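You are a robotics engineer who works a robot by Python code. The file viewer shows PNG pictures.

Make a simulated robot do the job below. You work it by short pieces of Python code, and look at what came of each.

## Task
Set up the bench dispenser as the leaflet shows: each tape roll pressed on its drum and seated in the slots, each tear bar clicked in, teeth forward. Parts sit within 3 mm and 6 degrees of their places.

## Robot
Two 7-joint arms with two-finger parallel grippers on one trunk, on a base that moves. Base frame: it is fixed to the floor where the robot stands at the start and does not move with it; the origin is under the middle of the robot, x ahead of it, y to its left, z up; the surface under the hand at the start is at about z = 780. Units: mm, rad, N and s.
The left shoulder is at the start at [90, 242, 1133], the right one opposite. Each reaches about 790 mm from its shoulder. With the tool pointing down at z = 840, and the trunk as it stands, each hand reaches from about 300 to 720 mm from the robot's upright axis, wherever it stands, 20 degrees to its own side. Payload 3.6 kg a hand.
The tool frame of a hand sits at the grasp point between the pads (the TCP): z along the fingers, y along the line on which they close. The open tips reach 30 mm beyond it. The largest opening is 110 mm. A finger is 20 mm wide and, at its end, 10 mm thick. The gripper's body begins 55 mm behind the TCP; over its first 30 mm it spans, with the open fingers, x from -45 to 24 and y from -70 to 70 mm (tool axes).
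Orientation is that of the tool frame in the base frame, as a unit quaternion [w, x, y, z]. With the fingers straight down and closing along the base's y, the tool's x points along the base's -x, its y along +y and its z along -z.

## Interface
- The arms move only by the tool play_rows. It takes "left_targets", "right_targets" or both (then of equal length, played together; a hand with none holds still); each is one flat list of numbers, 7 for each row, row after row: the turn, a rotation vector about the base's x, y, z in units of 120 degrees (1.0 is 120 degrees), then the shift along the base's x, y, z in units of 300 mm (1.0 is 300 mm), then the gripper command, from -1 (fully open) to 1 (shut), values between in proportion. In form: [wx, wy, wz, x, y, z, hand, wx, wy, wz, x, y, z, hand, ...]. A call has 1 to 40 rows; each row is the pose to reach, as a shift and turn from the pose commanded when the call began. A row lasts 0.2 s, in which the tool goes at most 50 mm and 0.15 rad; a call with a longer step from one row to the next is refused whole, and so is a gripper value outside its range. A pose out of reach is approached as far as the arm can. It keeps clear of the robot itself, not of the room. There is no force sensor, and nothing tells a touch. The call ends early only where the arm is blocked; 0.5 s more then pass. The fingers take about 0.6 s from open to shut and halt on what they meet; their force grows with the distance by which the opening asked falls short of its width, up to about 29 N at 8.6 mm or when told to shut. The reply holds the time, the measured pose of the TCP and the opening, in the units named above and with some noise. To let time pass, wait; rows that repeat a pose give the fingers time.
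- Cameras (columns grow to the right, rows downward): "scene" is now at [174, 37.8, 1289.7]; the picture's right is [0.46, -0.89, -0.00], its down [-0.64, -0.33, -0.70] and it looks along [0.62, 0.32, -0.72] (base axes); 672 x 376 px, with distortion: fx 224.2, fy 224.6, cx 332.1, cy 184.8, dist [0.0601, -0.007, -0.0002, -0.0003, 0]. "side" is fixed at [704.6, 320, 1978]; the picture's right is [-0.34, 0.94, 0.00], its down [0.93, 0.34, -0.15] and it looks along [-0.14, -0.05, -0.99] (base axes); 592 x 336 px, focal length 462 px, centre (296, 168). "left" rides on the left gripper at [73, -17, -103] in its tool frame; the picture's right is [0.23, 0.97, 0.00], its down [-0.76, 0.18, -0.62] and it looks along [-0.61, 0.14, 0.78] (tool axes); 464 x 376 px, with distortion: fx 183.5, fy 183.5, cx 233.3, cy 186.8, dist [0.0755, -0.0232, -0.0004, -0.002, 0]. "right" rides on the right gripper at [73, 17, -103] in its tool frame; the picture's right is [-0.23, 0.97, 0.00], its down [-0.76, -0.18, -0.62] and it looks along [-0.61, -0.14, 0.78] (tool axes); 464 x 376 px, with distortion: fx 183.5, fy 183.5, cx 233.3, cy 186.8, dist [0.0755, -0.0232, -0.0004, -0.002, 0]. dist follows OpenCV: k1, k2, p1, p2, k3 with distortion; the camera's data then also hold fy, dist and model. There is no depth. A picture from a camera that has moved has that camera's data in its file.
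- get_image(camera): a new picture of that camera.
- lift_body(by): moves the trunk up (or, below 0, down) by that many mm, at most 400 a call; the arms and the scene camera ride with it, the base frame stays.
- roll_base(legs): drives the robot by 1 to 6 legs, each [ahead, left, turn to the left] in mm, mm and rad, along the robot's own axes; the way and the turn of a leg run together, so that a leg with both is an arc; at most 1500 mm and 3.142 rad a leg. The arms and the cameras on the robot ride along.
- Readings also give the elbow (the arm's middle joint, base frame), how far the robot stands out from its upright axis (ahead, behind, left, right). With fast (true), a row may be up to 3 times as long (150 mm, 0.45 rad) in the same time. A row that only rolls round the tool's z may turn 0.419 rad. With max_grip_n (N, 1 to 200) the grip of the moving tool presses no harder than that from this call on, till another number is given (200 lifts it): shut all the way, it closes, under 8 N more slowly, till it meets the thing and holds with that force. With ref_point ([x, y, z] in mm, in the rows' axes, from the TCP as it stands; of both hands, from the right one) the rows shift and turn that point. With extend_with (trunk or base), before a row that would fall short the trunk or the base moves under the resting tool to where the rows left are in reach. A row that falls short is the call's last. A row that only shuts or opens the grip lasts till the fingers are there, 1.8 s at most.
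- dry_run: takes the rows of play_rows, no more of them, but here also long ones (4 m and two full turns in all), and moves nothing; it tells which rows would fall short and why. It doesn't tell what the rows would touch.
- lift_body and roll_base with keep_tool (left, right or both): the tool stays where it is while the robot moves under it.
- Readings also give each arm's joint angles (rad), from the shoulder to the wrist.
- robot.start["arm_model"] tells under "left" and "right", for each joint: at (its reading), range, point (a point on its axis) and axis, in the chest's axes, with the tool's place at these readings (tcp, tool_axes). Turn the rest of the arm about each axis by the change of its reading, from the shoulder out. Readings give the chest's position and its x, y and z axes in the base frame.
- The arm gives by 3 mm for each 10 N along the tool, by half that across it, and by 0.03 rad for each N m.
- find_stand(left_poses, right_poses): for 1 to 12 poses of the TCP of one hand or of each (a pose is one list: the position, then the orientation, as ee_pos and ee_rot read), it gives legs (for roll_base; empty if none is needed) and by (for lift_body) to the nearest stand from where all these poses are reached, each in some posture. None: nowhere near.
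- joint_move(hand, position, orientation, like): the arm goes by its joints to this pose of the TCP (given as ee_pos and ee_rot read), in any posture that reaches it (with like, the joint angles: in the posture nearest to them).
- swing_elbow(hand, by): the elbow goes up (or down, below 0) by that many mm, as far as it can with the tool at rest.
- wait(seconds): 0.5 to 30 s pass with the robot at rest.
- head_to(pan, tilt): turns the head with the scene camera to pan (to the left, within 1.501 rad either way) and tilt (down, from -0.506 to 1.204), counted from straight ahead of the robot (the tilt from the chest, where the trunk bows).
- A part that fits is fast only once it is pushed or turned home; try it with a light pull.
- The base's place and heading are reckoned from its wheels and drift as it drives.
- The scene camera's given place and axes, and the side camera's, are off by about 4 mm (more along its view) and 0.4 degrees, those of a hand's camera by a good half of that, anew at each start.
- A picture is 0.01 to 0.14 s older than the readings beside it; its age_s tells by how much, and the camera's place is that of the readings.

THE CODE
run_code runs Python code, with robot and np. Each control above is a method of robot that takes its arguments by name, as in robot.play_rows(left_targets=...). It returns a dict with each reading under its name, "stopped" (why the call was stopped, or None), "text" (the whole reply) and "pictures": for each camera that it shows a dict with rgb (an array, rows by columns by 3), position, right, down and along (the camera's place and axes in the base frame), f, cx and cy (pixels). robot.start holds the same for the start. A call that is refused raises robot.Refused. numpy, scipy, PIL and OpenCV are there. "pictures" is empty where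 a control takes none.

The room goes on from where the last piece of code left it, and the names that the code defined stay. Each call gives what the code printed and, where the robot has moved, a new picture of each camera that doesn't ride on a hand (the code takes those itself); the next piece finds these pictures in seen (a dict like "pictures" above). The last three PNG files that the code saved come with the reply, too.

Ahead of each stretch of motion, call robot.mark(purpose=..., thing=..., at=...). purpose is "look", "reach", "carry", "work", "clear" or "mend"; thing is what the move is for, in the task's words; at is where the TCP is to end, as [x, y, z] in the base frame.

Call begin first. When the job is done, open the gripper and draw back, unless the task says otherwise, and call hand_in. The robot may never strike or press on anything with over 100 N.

Request:
begin()

```text
The code runs in /workdir/runs/start0.
time: 0.0
left_ee_pos: [321.0, 318.3, 1044.1]
left_ee_rot: [0.0, -0.001, 1.0, 0.0]
left_gripper_width: 110.0
left_joint angles: [1.552, 1.391, -0.894, 2.435, 2.847, -2.435, 2.023]
left_elbow: [170.1, 542.5, 1133.7]
right_ee_pos: [465.5, 18.5, 1142.7]
right_ee_rot: [0.0, -0.001, 1.0, 0.0]
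right_gripper_width: 110.2
right_joint angles: [2.363, 0.108, -1.712, 1.389, -1.627, 1.974, -2.538]
right_elbow: [352.6, -246.7, 1305.0]
trunk travel left (down, up): [-250.0, 513.0]
robot x, y, heading: [-1.0, 1.6, -0.005]
stands out: [523.0, 270.0, 614.0, 310.0]
chest position: [71.0, 0.6, 1137.0]
chest axes: [[0.9805, 0.0, -0.1965], [0.0, 1.0, -0.0002], [0.1965, 0.0002, 0.9805]]
head pan, tilt: [0.478, 0.799]
at 0 s; pictures: scene, side
```

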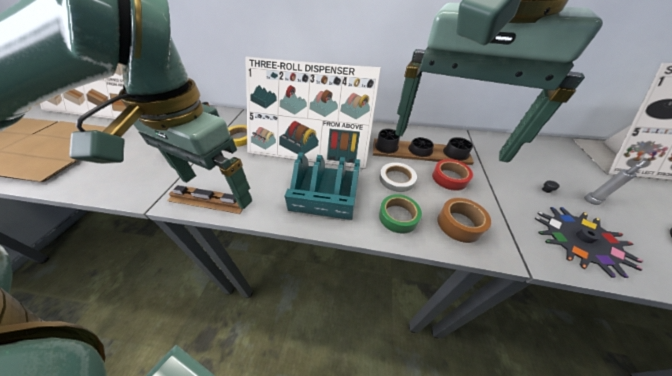

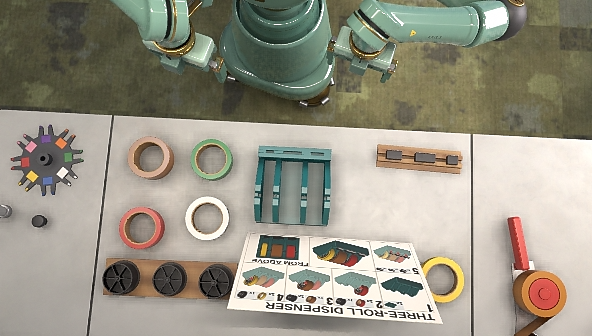

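```python
import cv2, json
from PIL import Image
print(robot.start.keys())
def save(pic,name,scale=3,crop=None):
    a=pic['rgb'] if isinstance(pic,dict) else pic
    if crop: a=a[crop[1]:crop[3],crop[0]:crop[2]]
    Image.fromarray(np.ascontiguousarray(a).astype(np.uint8)).resize((int(a.shape[1]*scale),int(a.shape[0]*scale)),Image.BICUBIC).save(name)
for k,v in robot.start['pictures'].items():
    print(k,{a:b for a,b in v.items() if a!='rgb'})
print(robot.start['arm_model'])
P0=robot.start['pictures']
L=robot.get_image(camera='left'); R=robot.get_image(camera='right')
print(L.keys())
print(L['text'])
save(P0['scene'],'a.png',6,(230,45,400,170))
save(L['pictures']['left'],'l.png',2.5);save(R['pictures']['right'],'r.png',2.5)
```

```text
dict_keys(['stopped', 'text', 'time', 'left_ee_pos', 'left_ee_rot', 'left_gripper_width', 'left_joint angles', 'left_elbow', 'right_ee_pos', 'right_ee_rot', 'right_gripper_width', 'right_joint angles', 'right_elbow', 'trunk travel left (down, up)', 'robot x, y, heading', 'stands out', 'chest position', 'chest axes', 'head pan, tilt', 'pictures', 'arm_model'])
scene {'position': array([ 174. ,   37.8, 1289.7]), 'right': array([ 4.603e-01, -8.878e-01, -1.000e-04]), 'down': array([-0.6367, -0.33  , -0.6969]), 'along': array([ 0.6187,  0.3208, -0.7171]), 'f': 224.2, 'cx': 332.1, 'cy': 184.8, 'fy': 224.6, 'dist': array([ 0.0601, -0.007 , -0.0002, -0.0003,  0.    ]), 'model': 'radial', 'age_s': 0.055}
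right {'position': array([ 393.2,   35. , 1245.6]), 'right': array([2.291e-01, 9.734e-01, 2.000e-04]), 'down': array([ 0.7613, -0.1793,  0.623 ]), 'along': array([ 0.6065, -0.1426, -0.7822]), 'f': 183.5, 'cx': 233.3, 'cy': 186.8, 'fy': 183.5, 'dist': array([ 0.0755, -0.0232, -0.0004, -0.002 ,  0.    ]), 'model': 'radial', 'age_s': 0.053}
left {'position': array([ 246.1,  302.7, 1146.7]), 'right': array([-2.288e-01,  9.735e-01, -8.000e-04]), 'down': array([0.762 , 0.1796, 0.6223]), 'along': array([ 0.6059,  0.1417, -0.7828]), 'f': 183.5, 'cx': 233.3, 'cy': 186.8, 'fy': 183.5, 'dist': array([ 0.0755, -0.0232, -0.0004, -0.002 ,  0.    ]), 'model': 'radial', 'age_s': 0.054}
side {'position': array([ 704.6,  320. , 1978. ]), 'right': array([-0.3407,  0.9402,  0.    ]), 'down': array([ 0.93  ,  0.3371, -0.1465]), 'along': array([-0.1377, -0.0499, -0.9892]), 'f': 461.6, 'cx': 296.0, 'cy': 168.0, 'age_s': 0.033}
{'left': {'at': [1.5516, 1.39103, -0.89291, 2.43508, 2.84593, -2.43473, 2.02353], 'range': [[-1.15192, 2.96706], [-0.40143, 2.56563], [-2.56563, 2.56563], [0.03491, 2.51327], [-2.86234, 2.86234], [-2.86234, 2.86234], [-3.00197, 3.00197]], 'point': [[19.4, 173.5, 0.2], [19.4, 241.5, 0.2], [36.1, 333.6, -0.1], [97.8, 544.4, 17.1], [152.5, 482.6, 67.5], [224.7, 318.4, 145.9], [235.6, 318.4, 92.0]], 'axis': [[0.0, -1.0, -0.0002], [0.0187, -0.0002, 0.9998], [-0.1788, -0.9839, 0.0032], [0.6024, -0.112, -0.7903], [-0.3691, 0.8388, -0.4002], [-0.8622, 0.3779, 0.3374], [-0.1964, -0.0001, 0.9805]], 'slides': [False, False, False, False, False, False, False], 'tcp': [262.1, 318.4, -40.4], 'tool_axes': [[-0.9805, -0.0012, -0.1964], [-0.0012, 1.0, -0.0002], [0.1964, 0.0001, -0.9805]]}, 'right': {'at': [2.3623, 0.10769, -1.71287, 1.38928, -1.62612, 1.97397, -2.53806], 'range': [[-1.15192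, 2.96706], [-0.40143, 2.56563], [-2.56563, 2.56563], [0.03491, 2.51327], [-2.86234, 2.86234], [-2.86234, 2.86234], [-3.00197, 3.00197]], 'point': [[19.4, -173.9, 0.1], [19.4, -241.9, 0.1], [84.7, -252.0, 66.4], [242.4, -246.8, 220.2], [289.0, -167.6, 250.3], [347.5, 18.2, 270.8], [358.2, 18.2, 216.9]], 'axis': [[0.0, -1.0, -0.0002], [0.7118, 0.0002, -0.7024], [0.6983, -0.1076, 0.7077], [-0.694, 0.1406, 0.7061], [0.2986, 0.9486, 0.1046], [-0.3839, 0.7128, -0.587], [0.1963, 0.0, -0.9805]], 'slides': [False, False, False, False, False, False, False], 'tcp': [384.7, 18.2, 84.5], 'tool_axes': [[-0.9805, -0.0003, -0.1963], [-0.0003, 1.0, -0.0001], [0.1963, 0.0, -0.9805]]}}
dict_keys(['stopped', 'text', 'taken', 'pictures'])
taken
at 0 s; pictures: a.png, l.png, r.png
```

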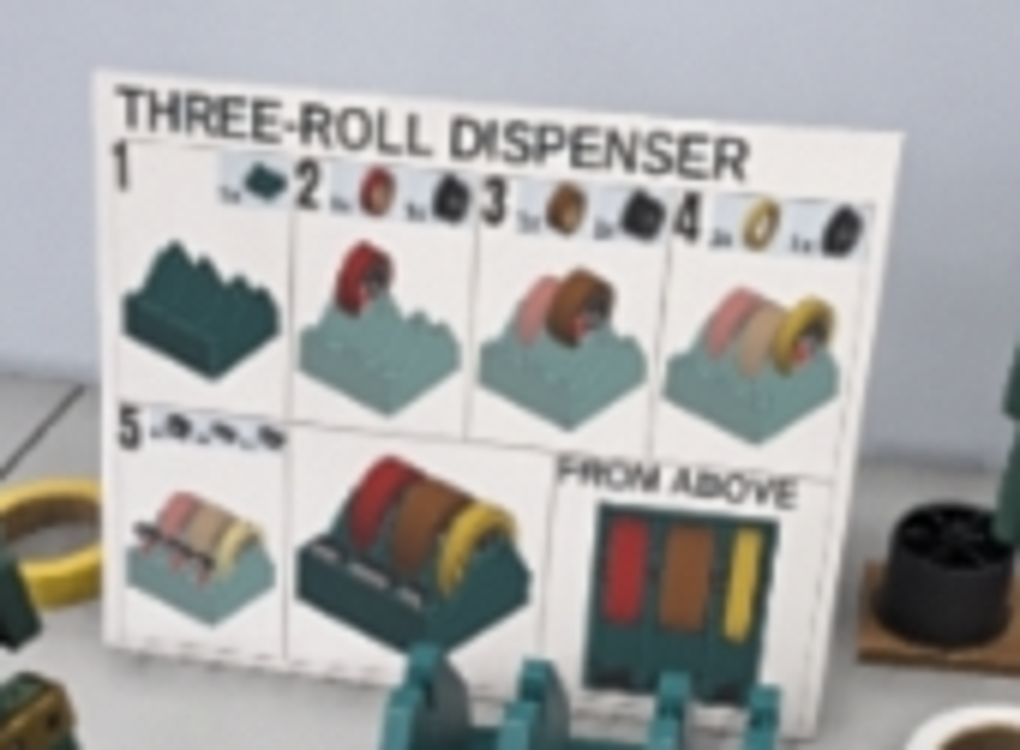

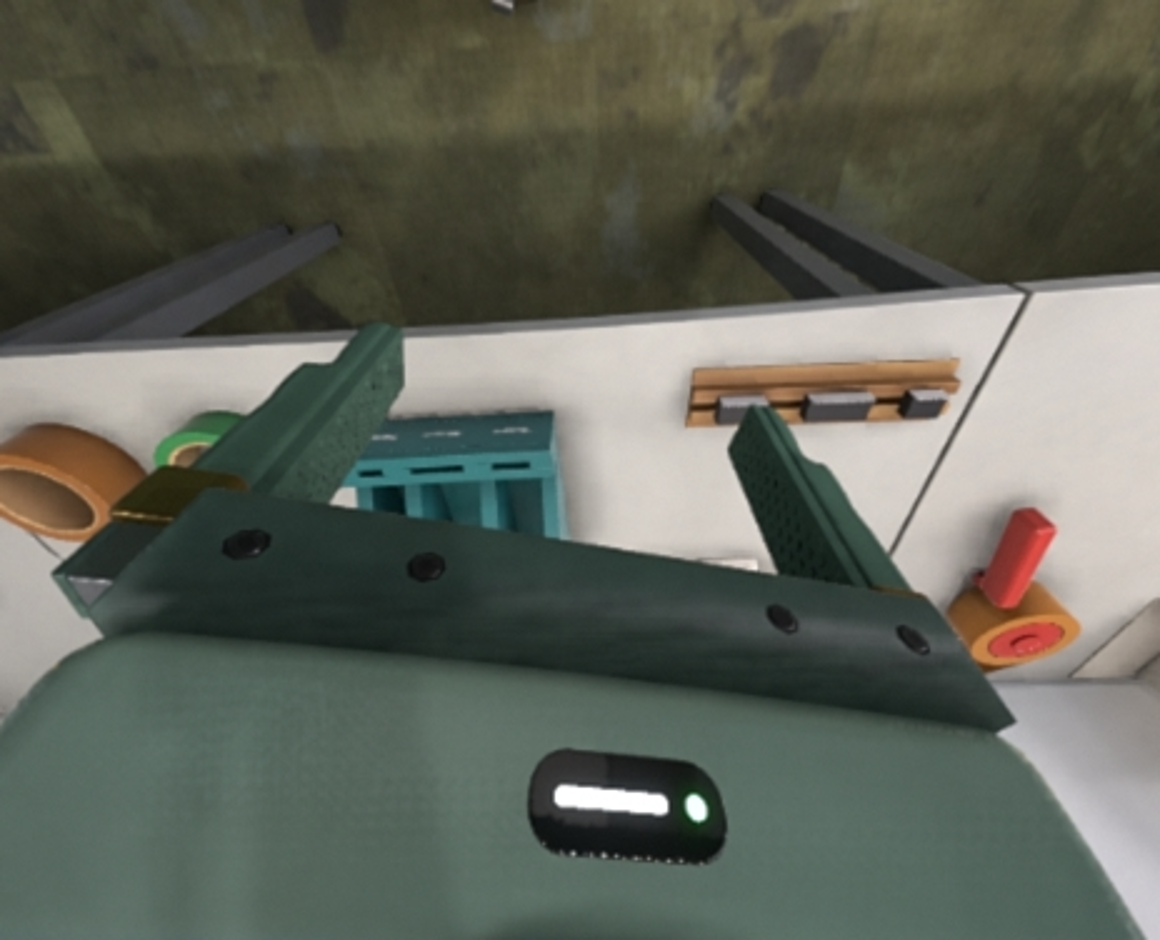

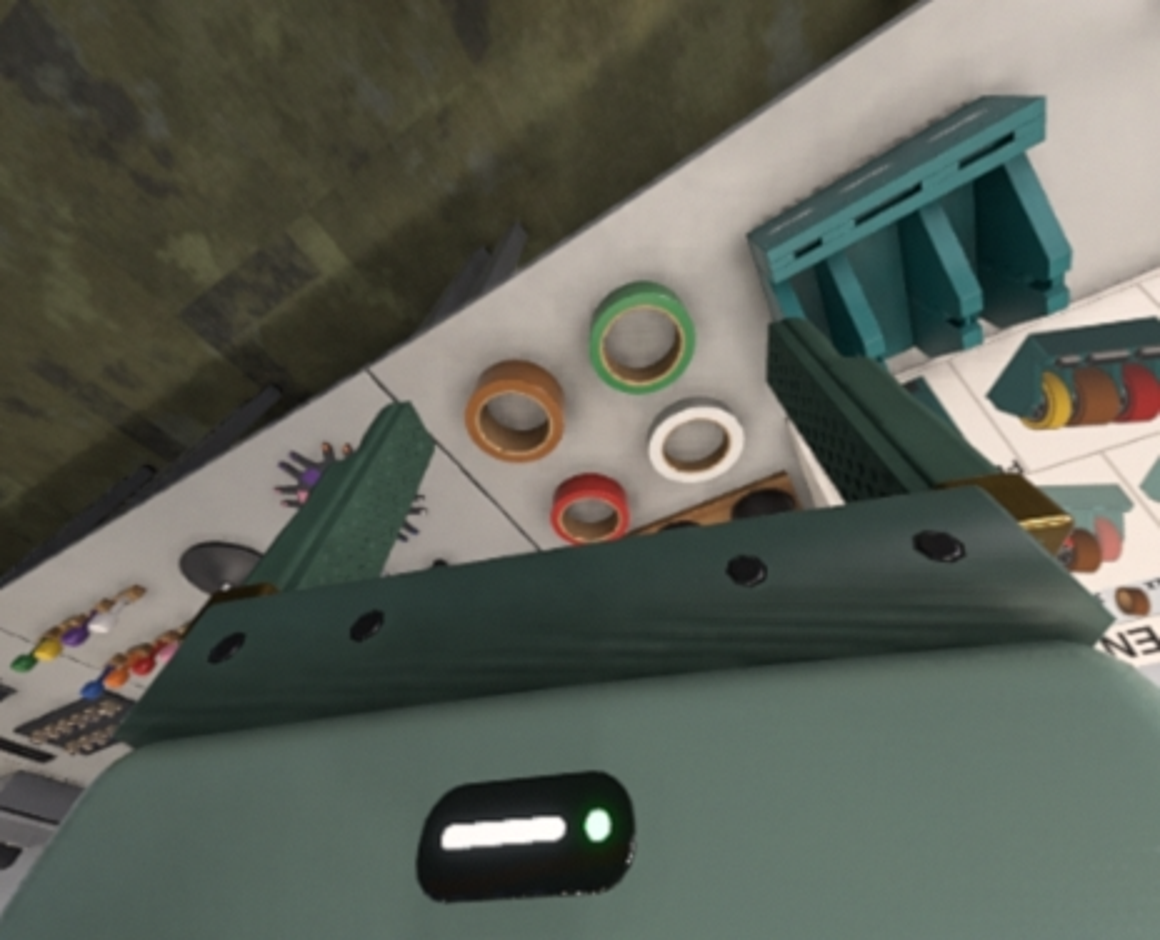

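```python
def stack(cam,n=8):
    ims=[];
    for i in range(n):
        p=robot.get_image(camera=cam)['pictures'][cam]; ims.append(p['rgb'].astype(float))
    p=dict(p); p['rgb']=np.mean(ims,0); return p
S=stack('side'); C=stack('scene')
save(S,'s1.png',6,(90,120,345,320))
save(S['rgb'][::-1,::-1],'s2.png',6,(120,0,380,120))
save(C,'c1.png',6,(270,115,510,250))
```

```text
at 0 s; pictures: s1.png, s2.png, c1.png
```

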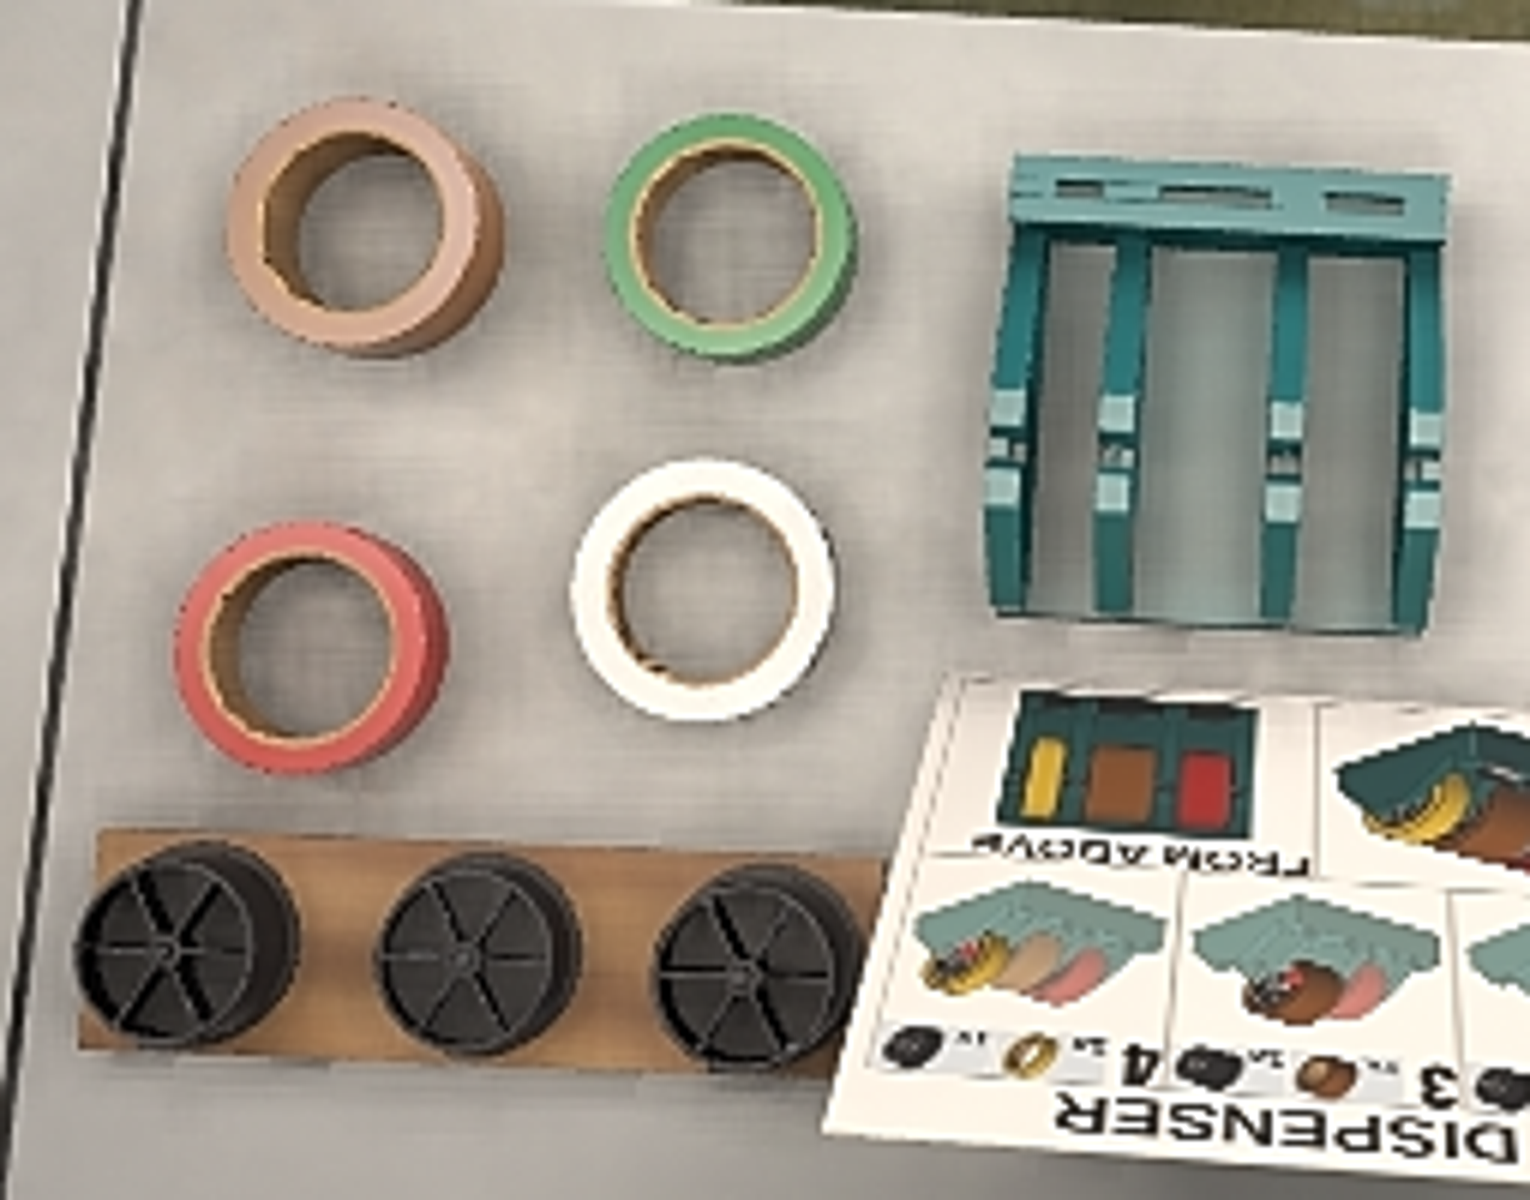

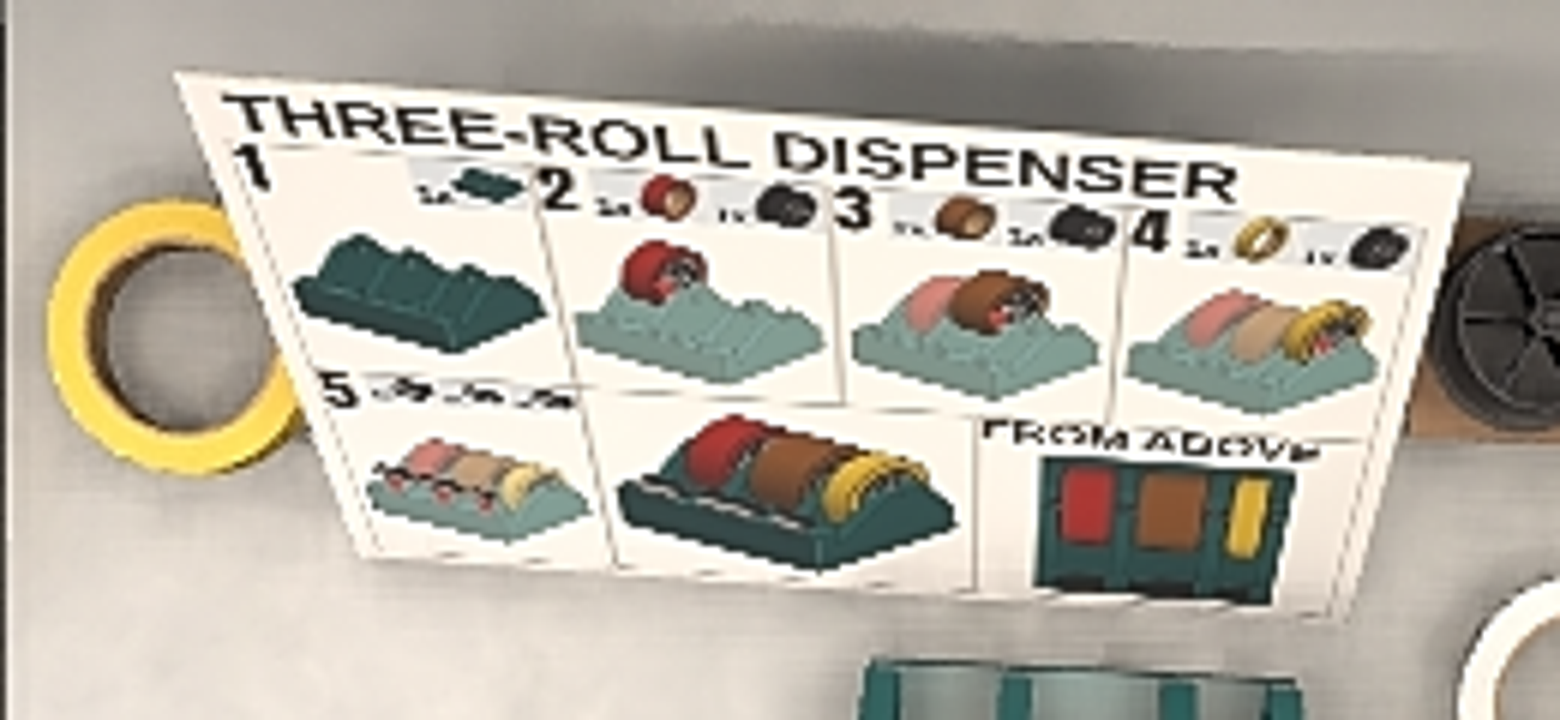

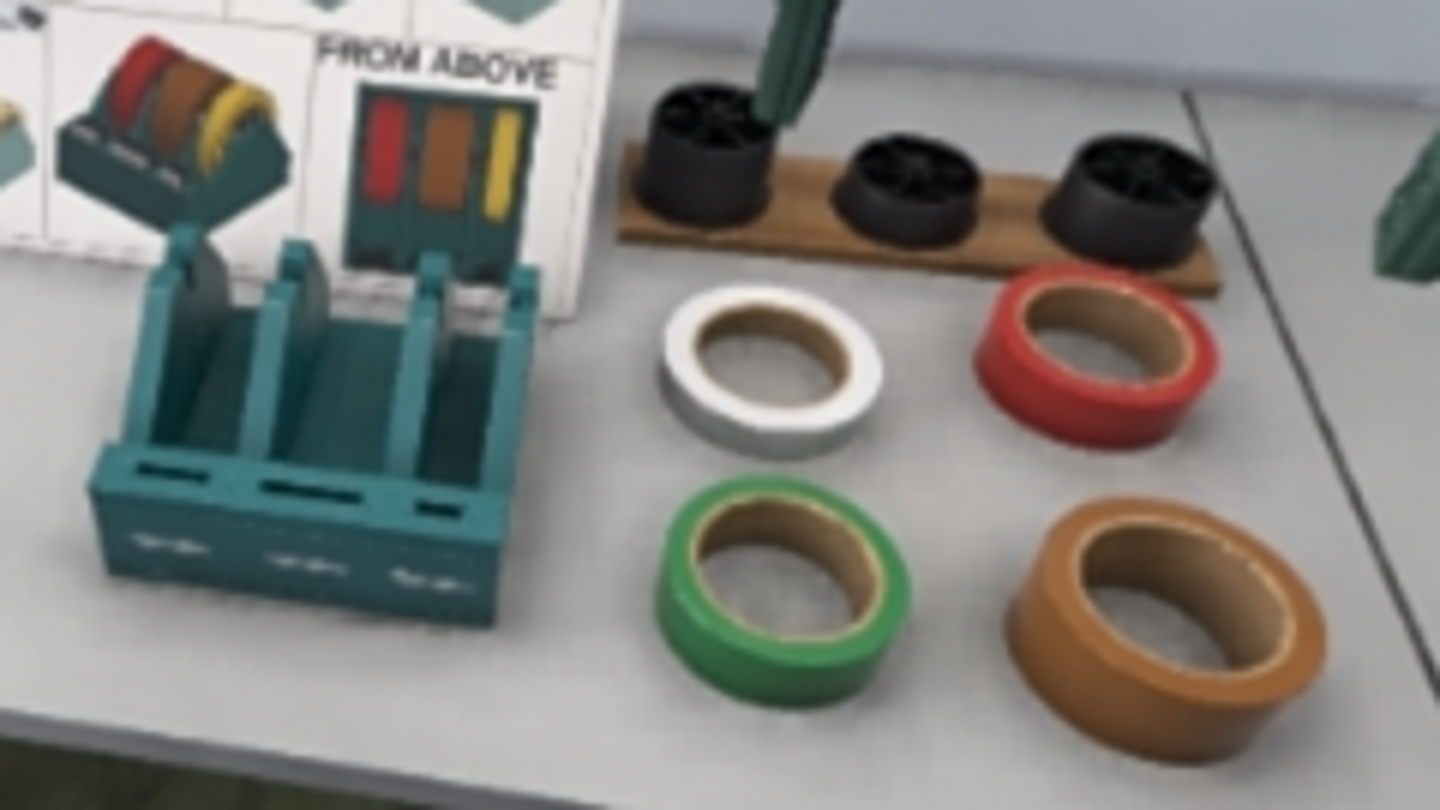

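```python
from scipy.spatial.transform import Rotation as Rot
from scipy.optimize import least_squares
def Kd(p):
    K=np.array([[p['f'],0,p['cx']],[0,p.get('fy',p['f']),p['cy']],[0,0,1.]]); d=np.array(p.get('dist',np.zeros(5)),float); return K,d
def Rc(p): return np.array([p['right'],p['down'],p['along']],float)
def proj(p,X):
    X=np.atleast_2d(np.array(X,float)); K,d=Kd(p)
    Y=(X-p['position'])@Rc(p).T
    x=Y[:,0]/Y[:,2];y=Y[:,1]/Y[:,2];r2=x*x+y*y
    k=1+d[0]*r2+d[1]*r2**2+d[4]*r2**3
    xd=x*k+2*d[2]*x*y+d[3]*(r2+2*x*x); yd=y*k+d[2]*(r2+2*y*y)+2*d[3]*x*y
    return np.stack([K[0,0]*xd+K[0,2],K[1,1]*yd+K[1,2]],1)
def ray(p,uv):
    K,d=Kd(p); q=cv2.undistortPointsIter(np.array(uv,float).reshape(-1,1,2),K,d,None,None,(3,50,1e-9)).reshape(-1,2)
    r=np.c_[q,np.ones(len(q))]@Rc(p); return r/np.linalg.norm(r,axis=1)[:,None]
def onz(p,uv,z):
    r=ray(p,uv); t=(z-p['position'][2])/r[:,2]; return (p['position']+r*t[:,None]).squeeze()
def tri(obs):
    A=np.zeros((3,3));b=np.zeros(3)
    for p,uv in obs:
        r=ray(p,uv)[0]; M=np.eye(3)-np.outer(r,r); A+=M;b+=M@p['position']
    X=np.linalg.solve(A,b); return X,[np.round(proj(p,X)[0]-uv,1) for p,uv in obs]
def cp(x,y,crop,s): return (crop[0]+(x+.5)/s-.5, crop[1]+(y+.5)/s-.5)
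np.set_printoptions(precision=2,suppress=True)
save(S,'s1.png',12,(365,130,475,185))
save(C,'c1.png',10,(155,165,265,225))
Lp=stack('left'); Rp=stack('right')
save(Lp,'l.png',10,(265,130,395,185))
cs=(90,120); cc=(270,115)
for nm,a,b in [('frontR top',(1015,157),(505,540)),('frontL top',(1450,176),(90,485)),('drumR',(168,948),(1145,170)),('drumM',(466,958),(915,168)),('drumL',(745,973),(712,112)),('brown',(352,222),(1188,598)),('green',(727,232),(788,563)),('red',(302,648),(1108,332)),('white',(703,590),(772,353)),('board',(98,829),(1220,290))]:
    print(nm,tri([(S,cp(*a,cs,6)),(C,cp(*b,cc,6))]))
```

```text
frontR top (array([524.75, 156.14, 840.36]), [array([ 0.3, -0. ]), array([ 0.3, -0. ])])
frontL top (array([469.36, 330.96, 840.69]), [array([ 0.8, -0.3]), array([ 0.9, -0. ])])
drumR (array([944.98, -53.09, 831.97]), [array([-0., -0.]), array([-0., -0.])])
drumM (array([909.36,  60.34, 820.36]), [array([0.5, 0.1]), array([ 0.4, -0. ])])
drumL (array([871.61, 174.31, 847.25]), [array([1.1, 0. ]), array([ 0.8, -0.1])])
brown (array([ 644.01, -103.97,  820.48]), [array([-0.8, -0.3]), array([-0.9, -0.1])])
green (array([592.95,  47.16, 811.81]), [array([-0.,  0.]), array([-0., -0.])])
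red (array([817.49, -55.99, 812.63]), [array([-0.4, -0.1]), array([-0.4, -0. ])])
white (array([738.05,  92.11, 800.58]), [array([0.3, 0. ]), array([ 0.3, -0. ])])
board (array([ 919.21, -113.45,  786.33]), [array([0.6, 0.2]), array([ 0.6, -0. ])])
at 0 s; pictures: s1.png, c1.png, l.png
```

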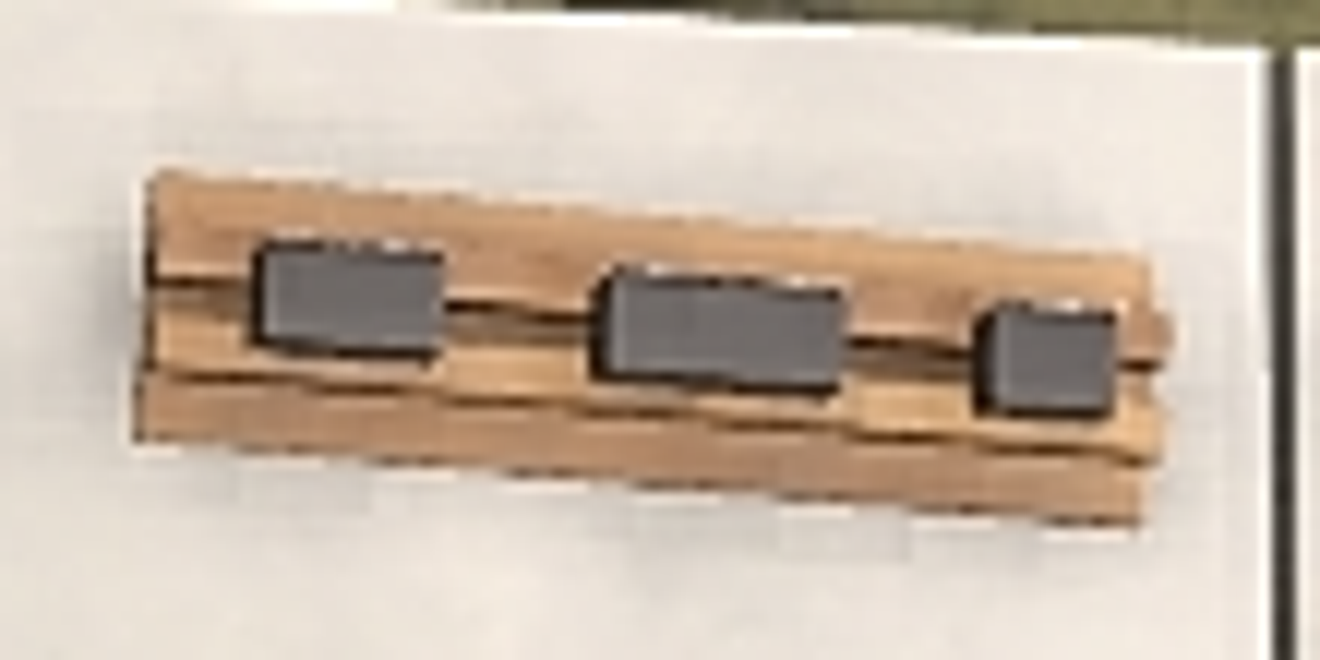

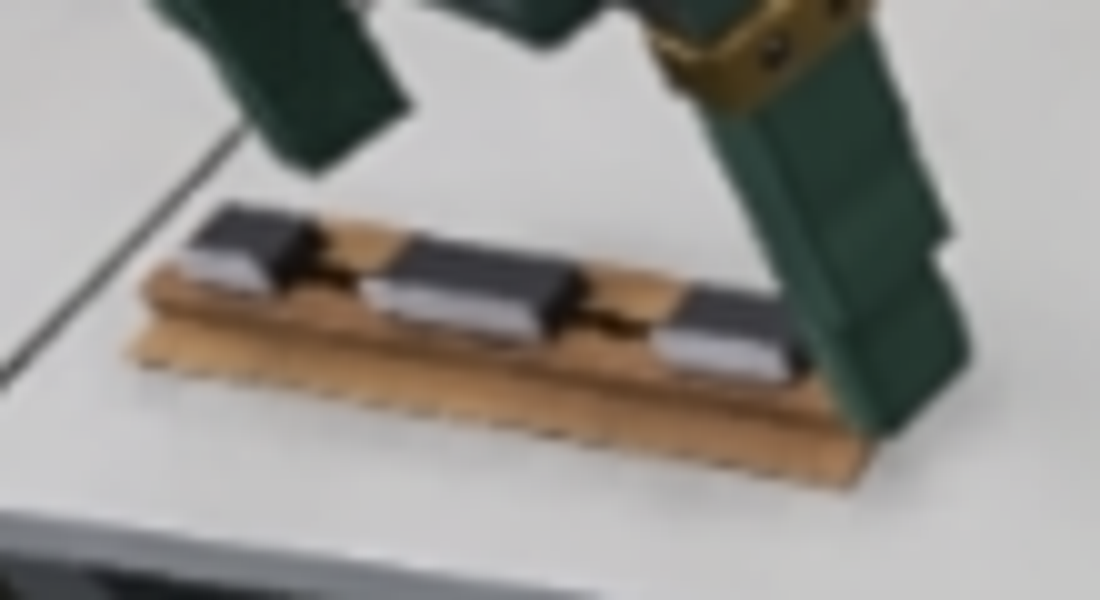

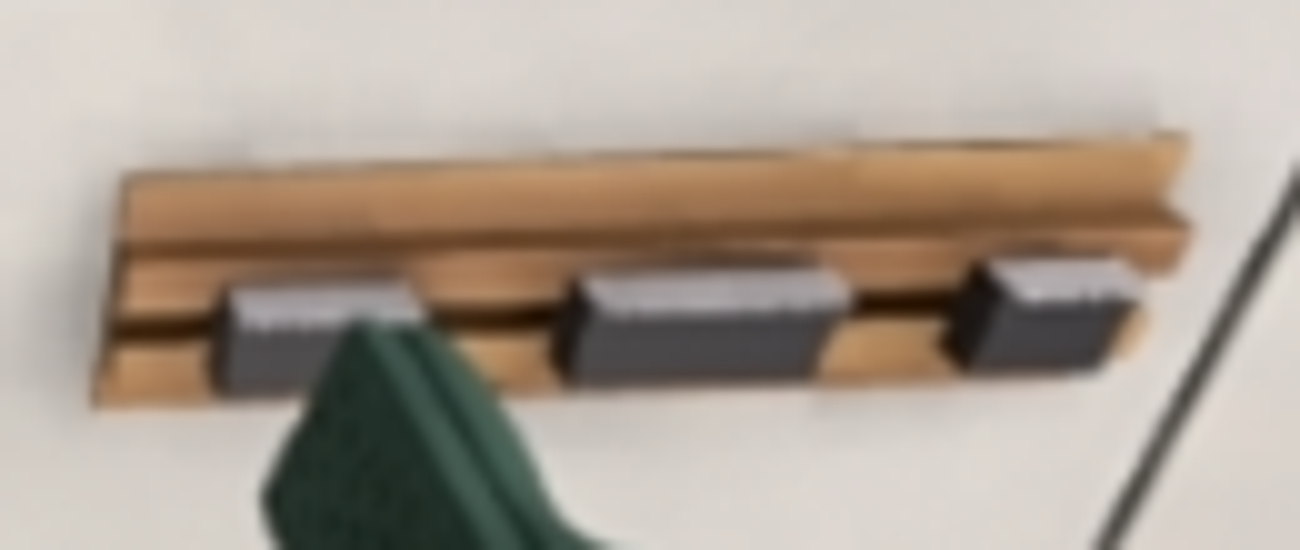

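```python
def grid(pic,name,scale,crop,step=10,pts=None,lines=None,gamma=1.0,rot=False):
    a=pic['rgb'][crop[1]:crop[3],crop[0]:crop[2]].astype(np.float32)
    a=255*(np.clip(a,0,255)/255)**gamma
    im=cv2.resize(a,None,fx=scale,fy=scale,interpolation=cv2.INTER_CUBIC).clip(0,255).astype(np.uint8).copy()
    T=lambda q:(int(round(((q[0]-crop[0]+.5)*scale-.5)*16)),int(round(((q[1]-crop[1]+.5)*scale-.5)*16)))
    if step:
        for x in range((crop[0]//step+1)*step,crop[2],step):
            X=T((x,0))[0]//16; cv2.line(im,(X,0),(X,8),(255,0,255),1); cv2.putText(im,str(x),(X-12,20),0,.38,(255,0,255),1)
        for y in range((crop[1]//step+1)*step,crop[3],step):
            Y=T((0,y))[1]//16; cv2.line(im,(0,Y),(8,Y),(255,0,255),1); cv2.putText(im,str(y),(9,Y+4),0,.38,(255,0,255),1)
    if lines is not None:
        for l in lines:
            q=proj(pic,l)
            for i in range(len(q)-1):
                if np.abs(q[i:i+2]).max()<3000: cv2.line(im,T(q[i]),T(q[i+1]),(255,255,0),1,cv2.LINE_AA,4)
    if pts is not None:
        for q in proj(pic,pts): cv2.circle(im,T(q),40,(255,0,0),-1,cv2.LINE_AA,4)
    if rot: im=im[::-1,::-1]
    Image.fromarray(np.ascontiguousarray(im)).save(name)
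grid(Rp,'r.png',9,(290,30,440,160),gamma=.7)
grid(C,'c1.png',14,(278,145,368,225),gamma=.7)
grid(S,'s1.png',13,(248,140,338,232),gamma=.8)
```

```text
at 0 s; pictures: r.png, c1.png, s1.png
```

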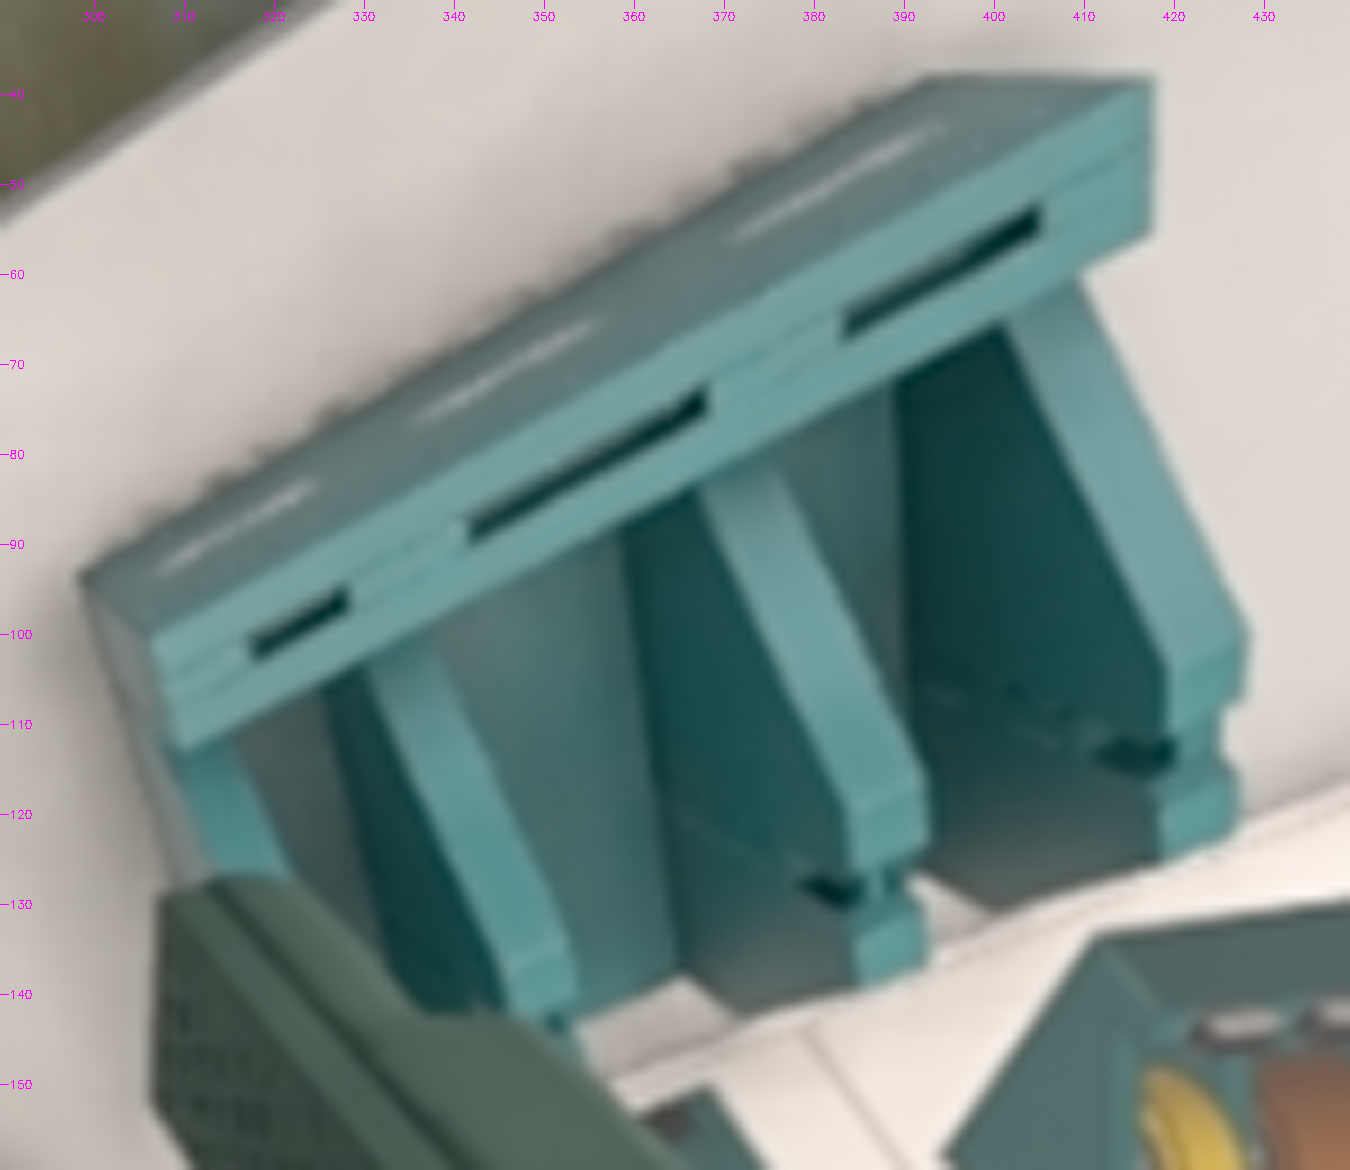

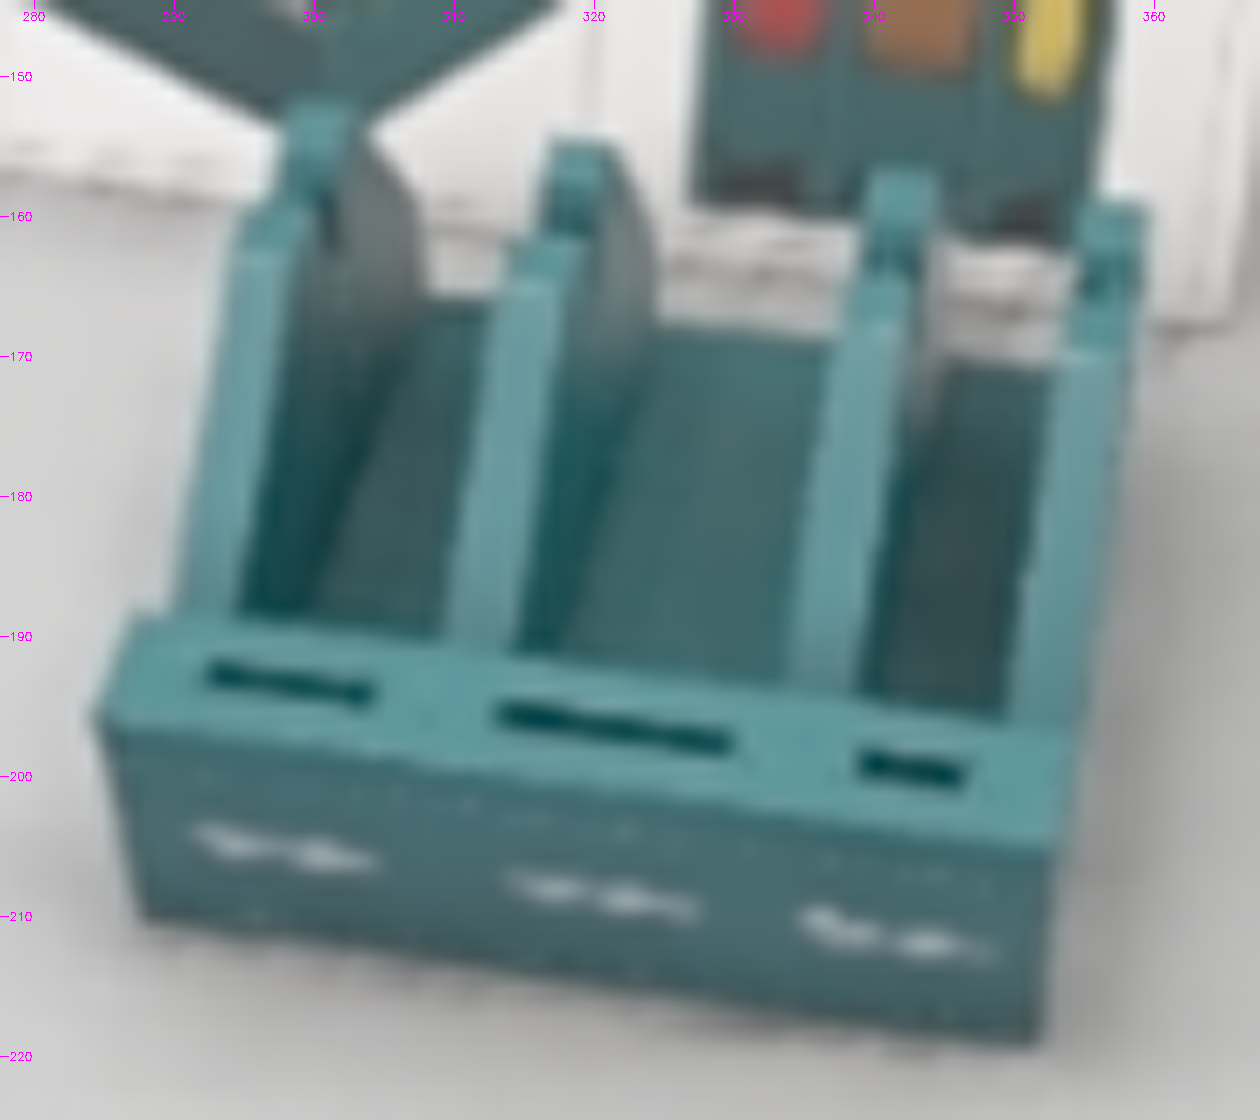

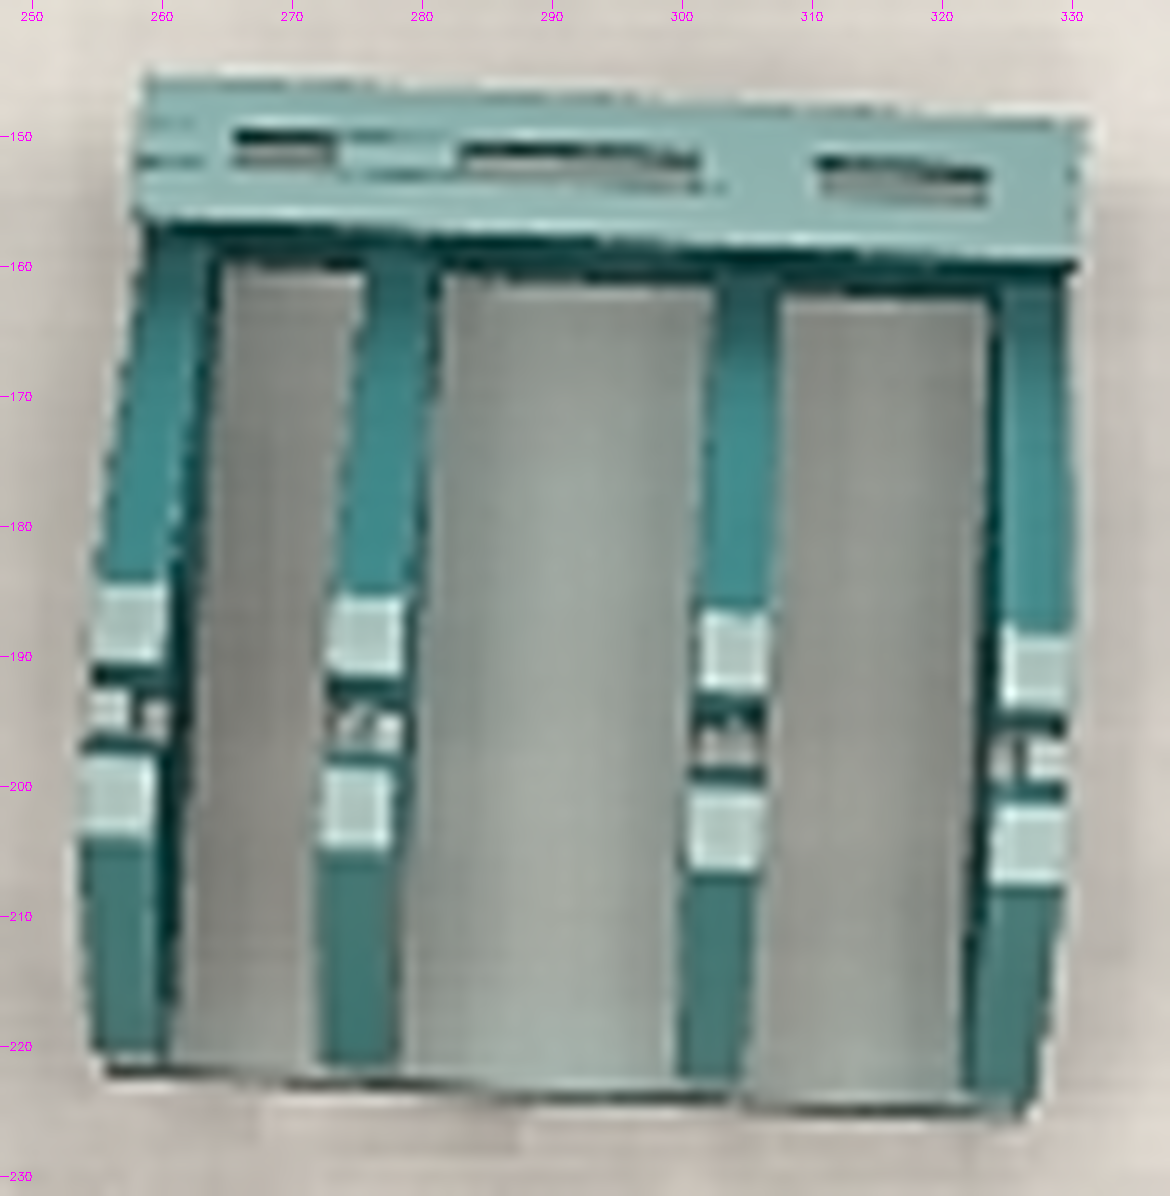

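```python
th=np.radians(17.6)
def T2(X,th=th):
    X=np.array(X,float); c,s=np.cos(th),np.sin(th)
    return np.stack([X[...,0]*c+X[...,1]*s,-X[...,0]*s+X[...,1]*c,X[...,2]],-1)
def B(X,th=th): return T2(X,-th)
r_=lambda x,y:(Rp,cp(x,y,(290,30),9)); c_=lambda x,y:(C,cp(x,y,(278,145),14)); s_=lambda x,y:(S,cp(x,y,(248,140),13))
D={'ftl':[r_(1155,75),c_(92,717),s_(1090,118)],'ftr':[r_(150,632),c_(1055,845),s_(143,73)],
'btl':[r_(1153,235),c_(133,612),s_(1080,262)],'btr':[r_(182,755),c_(1075,730),s_(135,220)],
'fbl':[r_(928,75),c_(142,920)],'fbr':[r_(78,575),c_(1040,1050)],
'w0fl':[r_(1250,625),c_(232,240),s_(1072,634)],'w0fr':[r_(1167,665),c_(297,248),s_(1003,631)],
'w0rr':[r_(1160,860),c_(355,104),s_(990,882)],
'w1fl':[r_(925,775),c_(500,280),s_(768,612)],'w1fr':[r_(845,815),c_(568,288),s_(701,609)],'w1rr':[r_(855,988),c_(612,143),s_(689,869)],
'w2fl':[r_(570,945),c_(845,315),s_(403,597)],'w2fr':[r_(502,975),c_(910,322),s_(331,594)],
'w3fl':[c_(1060,348),s_(166,584)],'w3fr':[c_(1130,355),s_(98,582)],'w3rr':[c_(1145,205),s_(82,838)],
'w0back':[c_(415,205),s_(965,1098)],'floorback':[r_(690,975),c_(655,320),s_(680,1100)]}
for k,v in D.items():
    X,e=tri(v); print(k,T2(X),np.array(e).ravel())
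print('slot bottom', [T2(onz(Rp,cp(1100,750,(290,30),9),z)) for z in (850,860,870)])
for nm,uv in [('edge1',(20,110.5)),('edge2',(470,133)),('seamR',(113,115)),('seamL',(471,134))]:
    print(nm,T2(onz(S,uv,780)))
print('yellow',T2(onz(S,cp(1560-190,720-337,(592-380,336-120),6),799)))
for nm,a,z in [('leaf BL',(365,557),780),('leaf BR',(1340,628),780)]:
    print(nm,T2(onz(S,cp(1560-a[0],720-a[1],(592-380,336-120),6),z)))
for nm,a,b in [('leaf TL',(175,72),(95,70)),('leaf TR',(1472,163),(905,133)),('leaf BL',(365,557),(105,643))]:
    X,e=tri([(S,cp(1560-a[0],720-a[1],(592-380,336-120),6)),(C,cp(*b,(230,45),6))]); print(nm,T2(X),e)
for nm,a,b in [('bar N',(1055,362),(255,228)),('bar W',(728,330),(488,268))]:
    X,e=tri([(S,cp(*a,(365,130),12)),(C,cp(*b,(155,165),10))]); print(nm,T2(X),e)
print(T2(onz(S,cp(355,300,(365,130),12),X[2])))
print('wall', T2(onz(C,(500,132),780)))
```

```text
ftl [547.36 174.02 840.75] [ 0.1 -1.2  1.1 -0.4  0.9  0. ]
ftr [545.79  -9.28 840.51] [ 0.2  0.   0.9  0.1  0.7 -0. ]
btl [575.3  173.83 840.83] [ 0.1 -1.2  1.5 -0.4  1.3 -0.1]
btr [575.05  -9.97 840.24] [ 0.3 -0.5  0.8 -0.1  0.5  0.1]
fbl [553.61 179.77 766.78] [ 0.3 -0.   0.1  0.1]
fbr [550.34  -8.26 770.46] [0. 0. 0. 0.]
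w0fl [649.64 172.22 871.63] [ 0.7  0.3  1.3  0.3  1.3 -0.4]
w0fr [649.94 158.89 871.28] [ 0.8  0.   1.2  0.3  1.1 -0.2]
w0rr [696.45 158.25 872.35] [ 1.1  0.1  1.4  0.4  1.2 -0.3]
w1fl [648.31 115.73 871.51] [ 0.3 -0.2  1.2  0.   1.3 -0.2]
w1fr [648.86 102.12 870.97] [ 0.8 -0.6  1.1 -0.   0.8  0.1]
w1rr [696.76 102.2  869.89] [ 1.1 -0.3  1.3  0.3  0.9 -0. ]
w2fl [648.91  46.49 872.21] [ 0.2 -0.2  0.7 -0.1  0.6  0. ]
w2fr [648.98  32.95 871.91] [ 0.5 -0.3  0.8  0.   0.5  0.1]
w3fl [647.96   2.88 870.66] [ 0.7 -0.   0.8 -0. ]
w3fr [648.18 -10.4  870.6 ] [ 0.5 -0.   0.5 -0. ]
w3rr [695.64 -10.02 870.45] [ 0.7 -0.   0.9 -0. ]
w0back [734.17 159.14 815.79] [ 1.3 -0.   1.6 -0.4]
floorback [736.64 103.48 786.32] [ 0.1 -0.2  1.  -0.1  1.1 -0.1]
slot bottom [array([677.45, 159.39, 850.  ]), array([670.06, 153.2 , 860.  ]), array([662.68, 147.01, 870.  ])]
edge1 [ 465.75 -658.66  780.  ]
edge2 [478.66 542.32 780.  ]
seamR [ 468.02 -409.05  780.  ]
seamL [481.26 544.93 780.  ]
yellow [859.99 454.78 799.  ]
leaf BL [772.7  386.42 780.  ]
leaf BR [759.55 -31.28 780.  ]
leaf TL [ 922.2   386.88 1048.71] [array([ 2.4, -0.8]), array([1.6, 0.2])]
leaf TR [ 912.59  -36.48 1048.33] [array([0.9, 0. ]), array([ 0.6, -0.1])]
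leaf BL [770.1  390.07 787.81] [array([ 2.2, -0.9]), array([1.8, 0. ])]
bar N [554.78 489.49 808.09] [array([ 1.5, -1. ]), array([ 1.9, -0.1])]
bar W [551.43 418.73 807.47] [array([ 1.1, -0.6]), array([ 1.3, -0.1])]
[549.99 335.97 807.47]
wall [1063.63 -535.58  780.  ]
at 0 s; pictures: none, as the robot has not moved
```

```python
from scipy.ndimage import map_coordinates
def circ(c,r,n=90,ax=None):
    t=np.linspace(0,2*np.pi,n+1)
    if ax is None: e1,e2=np.array([1,0,0.]),np.array([0,1,0.])
    else:
        ax=np.array(ax,float)/np.linalg.norm(ax); e1=np.cross(ax,[0.3,.2,1]);e1/=np.linalg.norm(e1);e2=np.cross(ax,e1)
    return np.array(c)+r*(np.outer(np.cos(t),e1)+np.outer(np.sin(t),e2))
def samp(p,X):
    q=proj(p,X.reshape(-1,3)); return np.stack([map_coordinates(p['rgb'][...,k].astype(float),[q[:,1],q[:,0]],order=3,mode='nearest') for k in range(3)],-1).reshape(X.shape[:-1]+(3,))
def ortho(p,c,z,half,res=.25,th=th):
    g=np.arange(-half,half,res); dd,ss=np.meshgrid(-g,-g,indexing='ij')
    X=B(np.stack([c[0]+dd,c[1]+ss,np.full_like(dd,z)],-1),th); return samp(p,X).clip(0,255).astype(np.uint8).copy()
tiles=[]
for c,z in [((762,-300),813),((582,-294),822),((860,455),799)]:
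    row=[]
    for p in (S,C,Rp):
        o=ortho(p,c,z,70,1/3)
        for r in (38,50,55): cv2.circle(o,(210,210),r*3,(0,0,255),1,cv2.LINE_AA)
        row.append(o)
    tiles.append(np.hstack(row))
Image.fromarray(np.vstack(tiles)).save('a.png')
grid(C,'c1.png',12,(365,118,480,172),gamma=.5)
grid(C,'c2.png',12,(270,66,380,122),step=0)
```

```text
at 0 s; pictures: a.png, c1.png, c2.png
```

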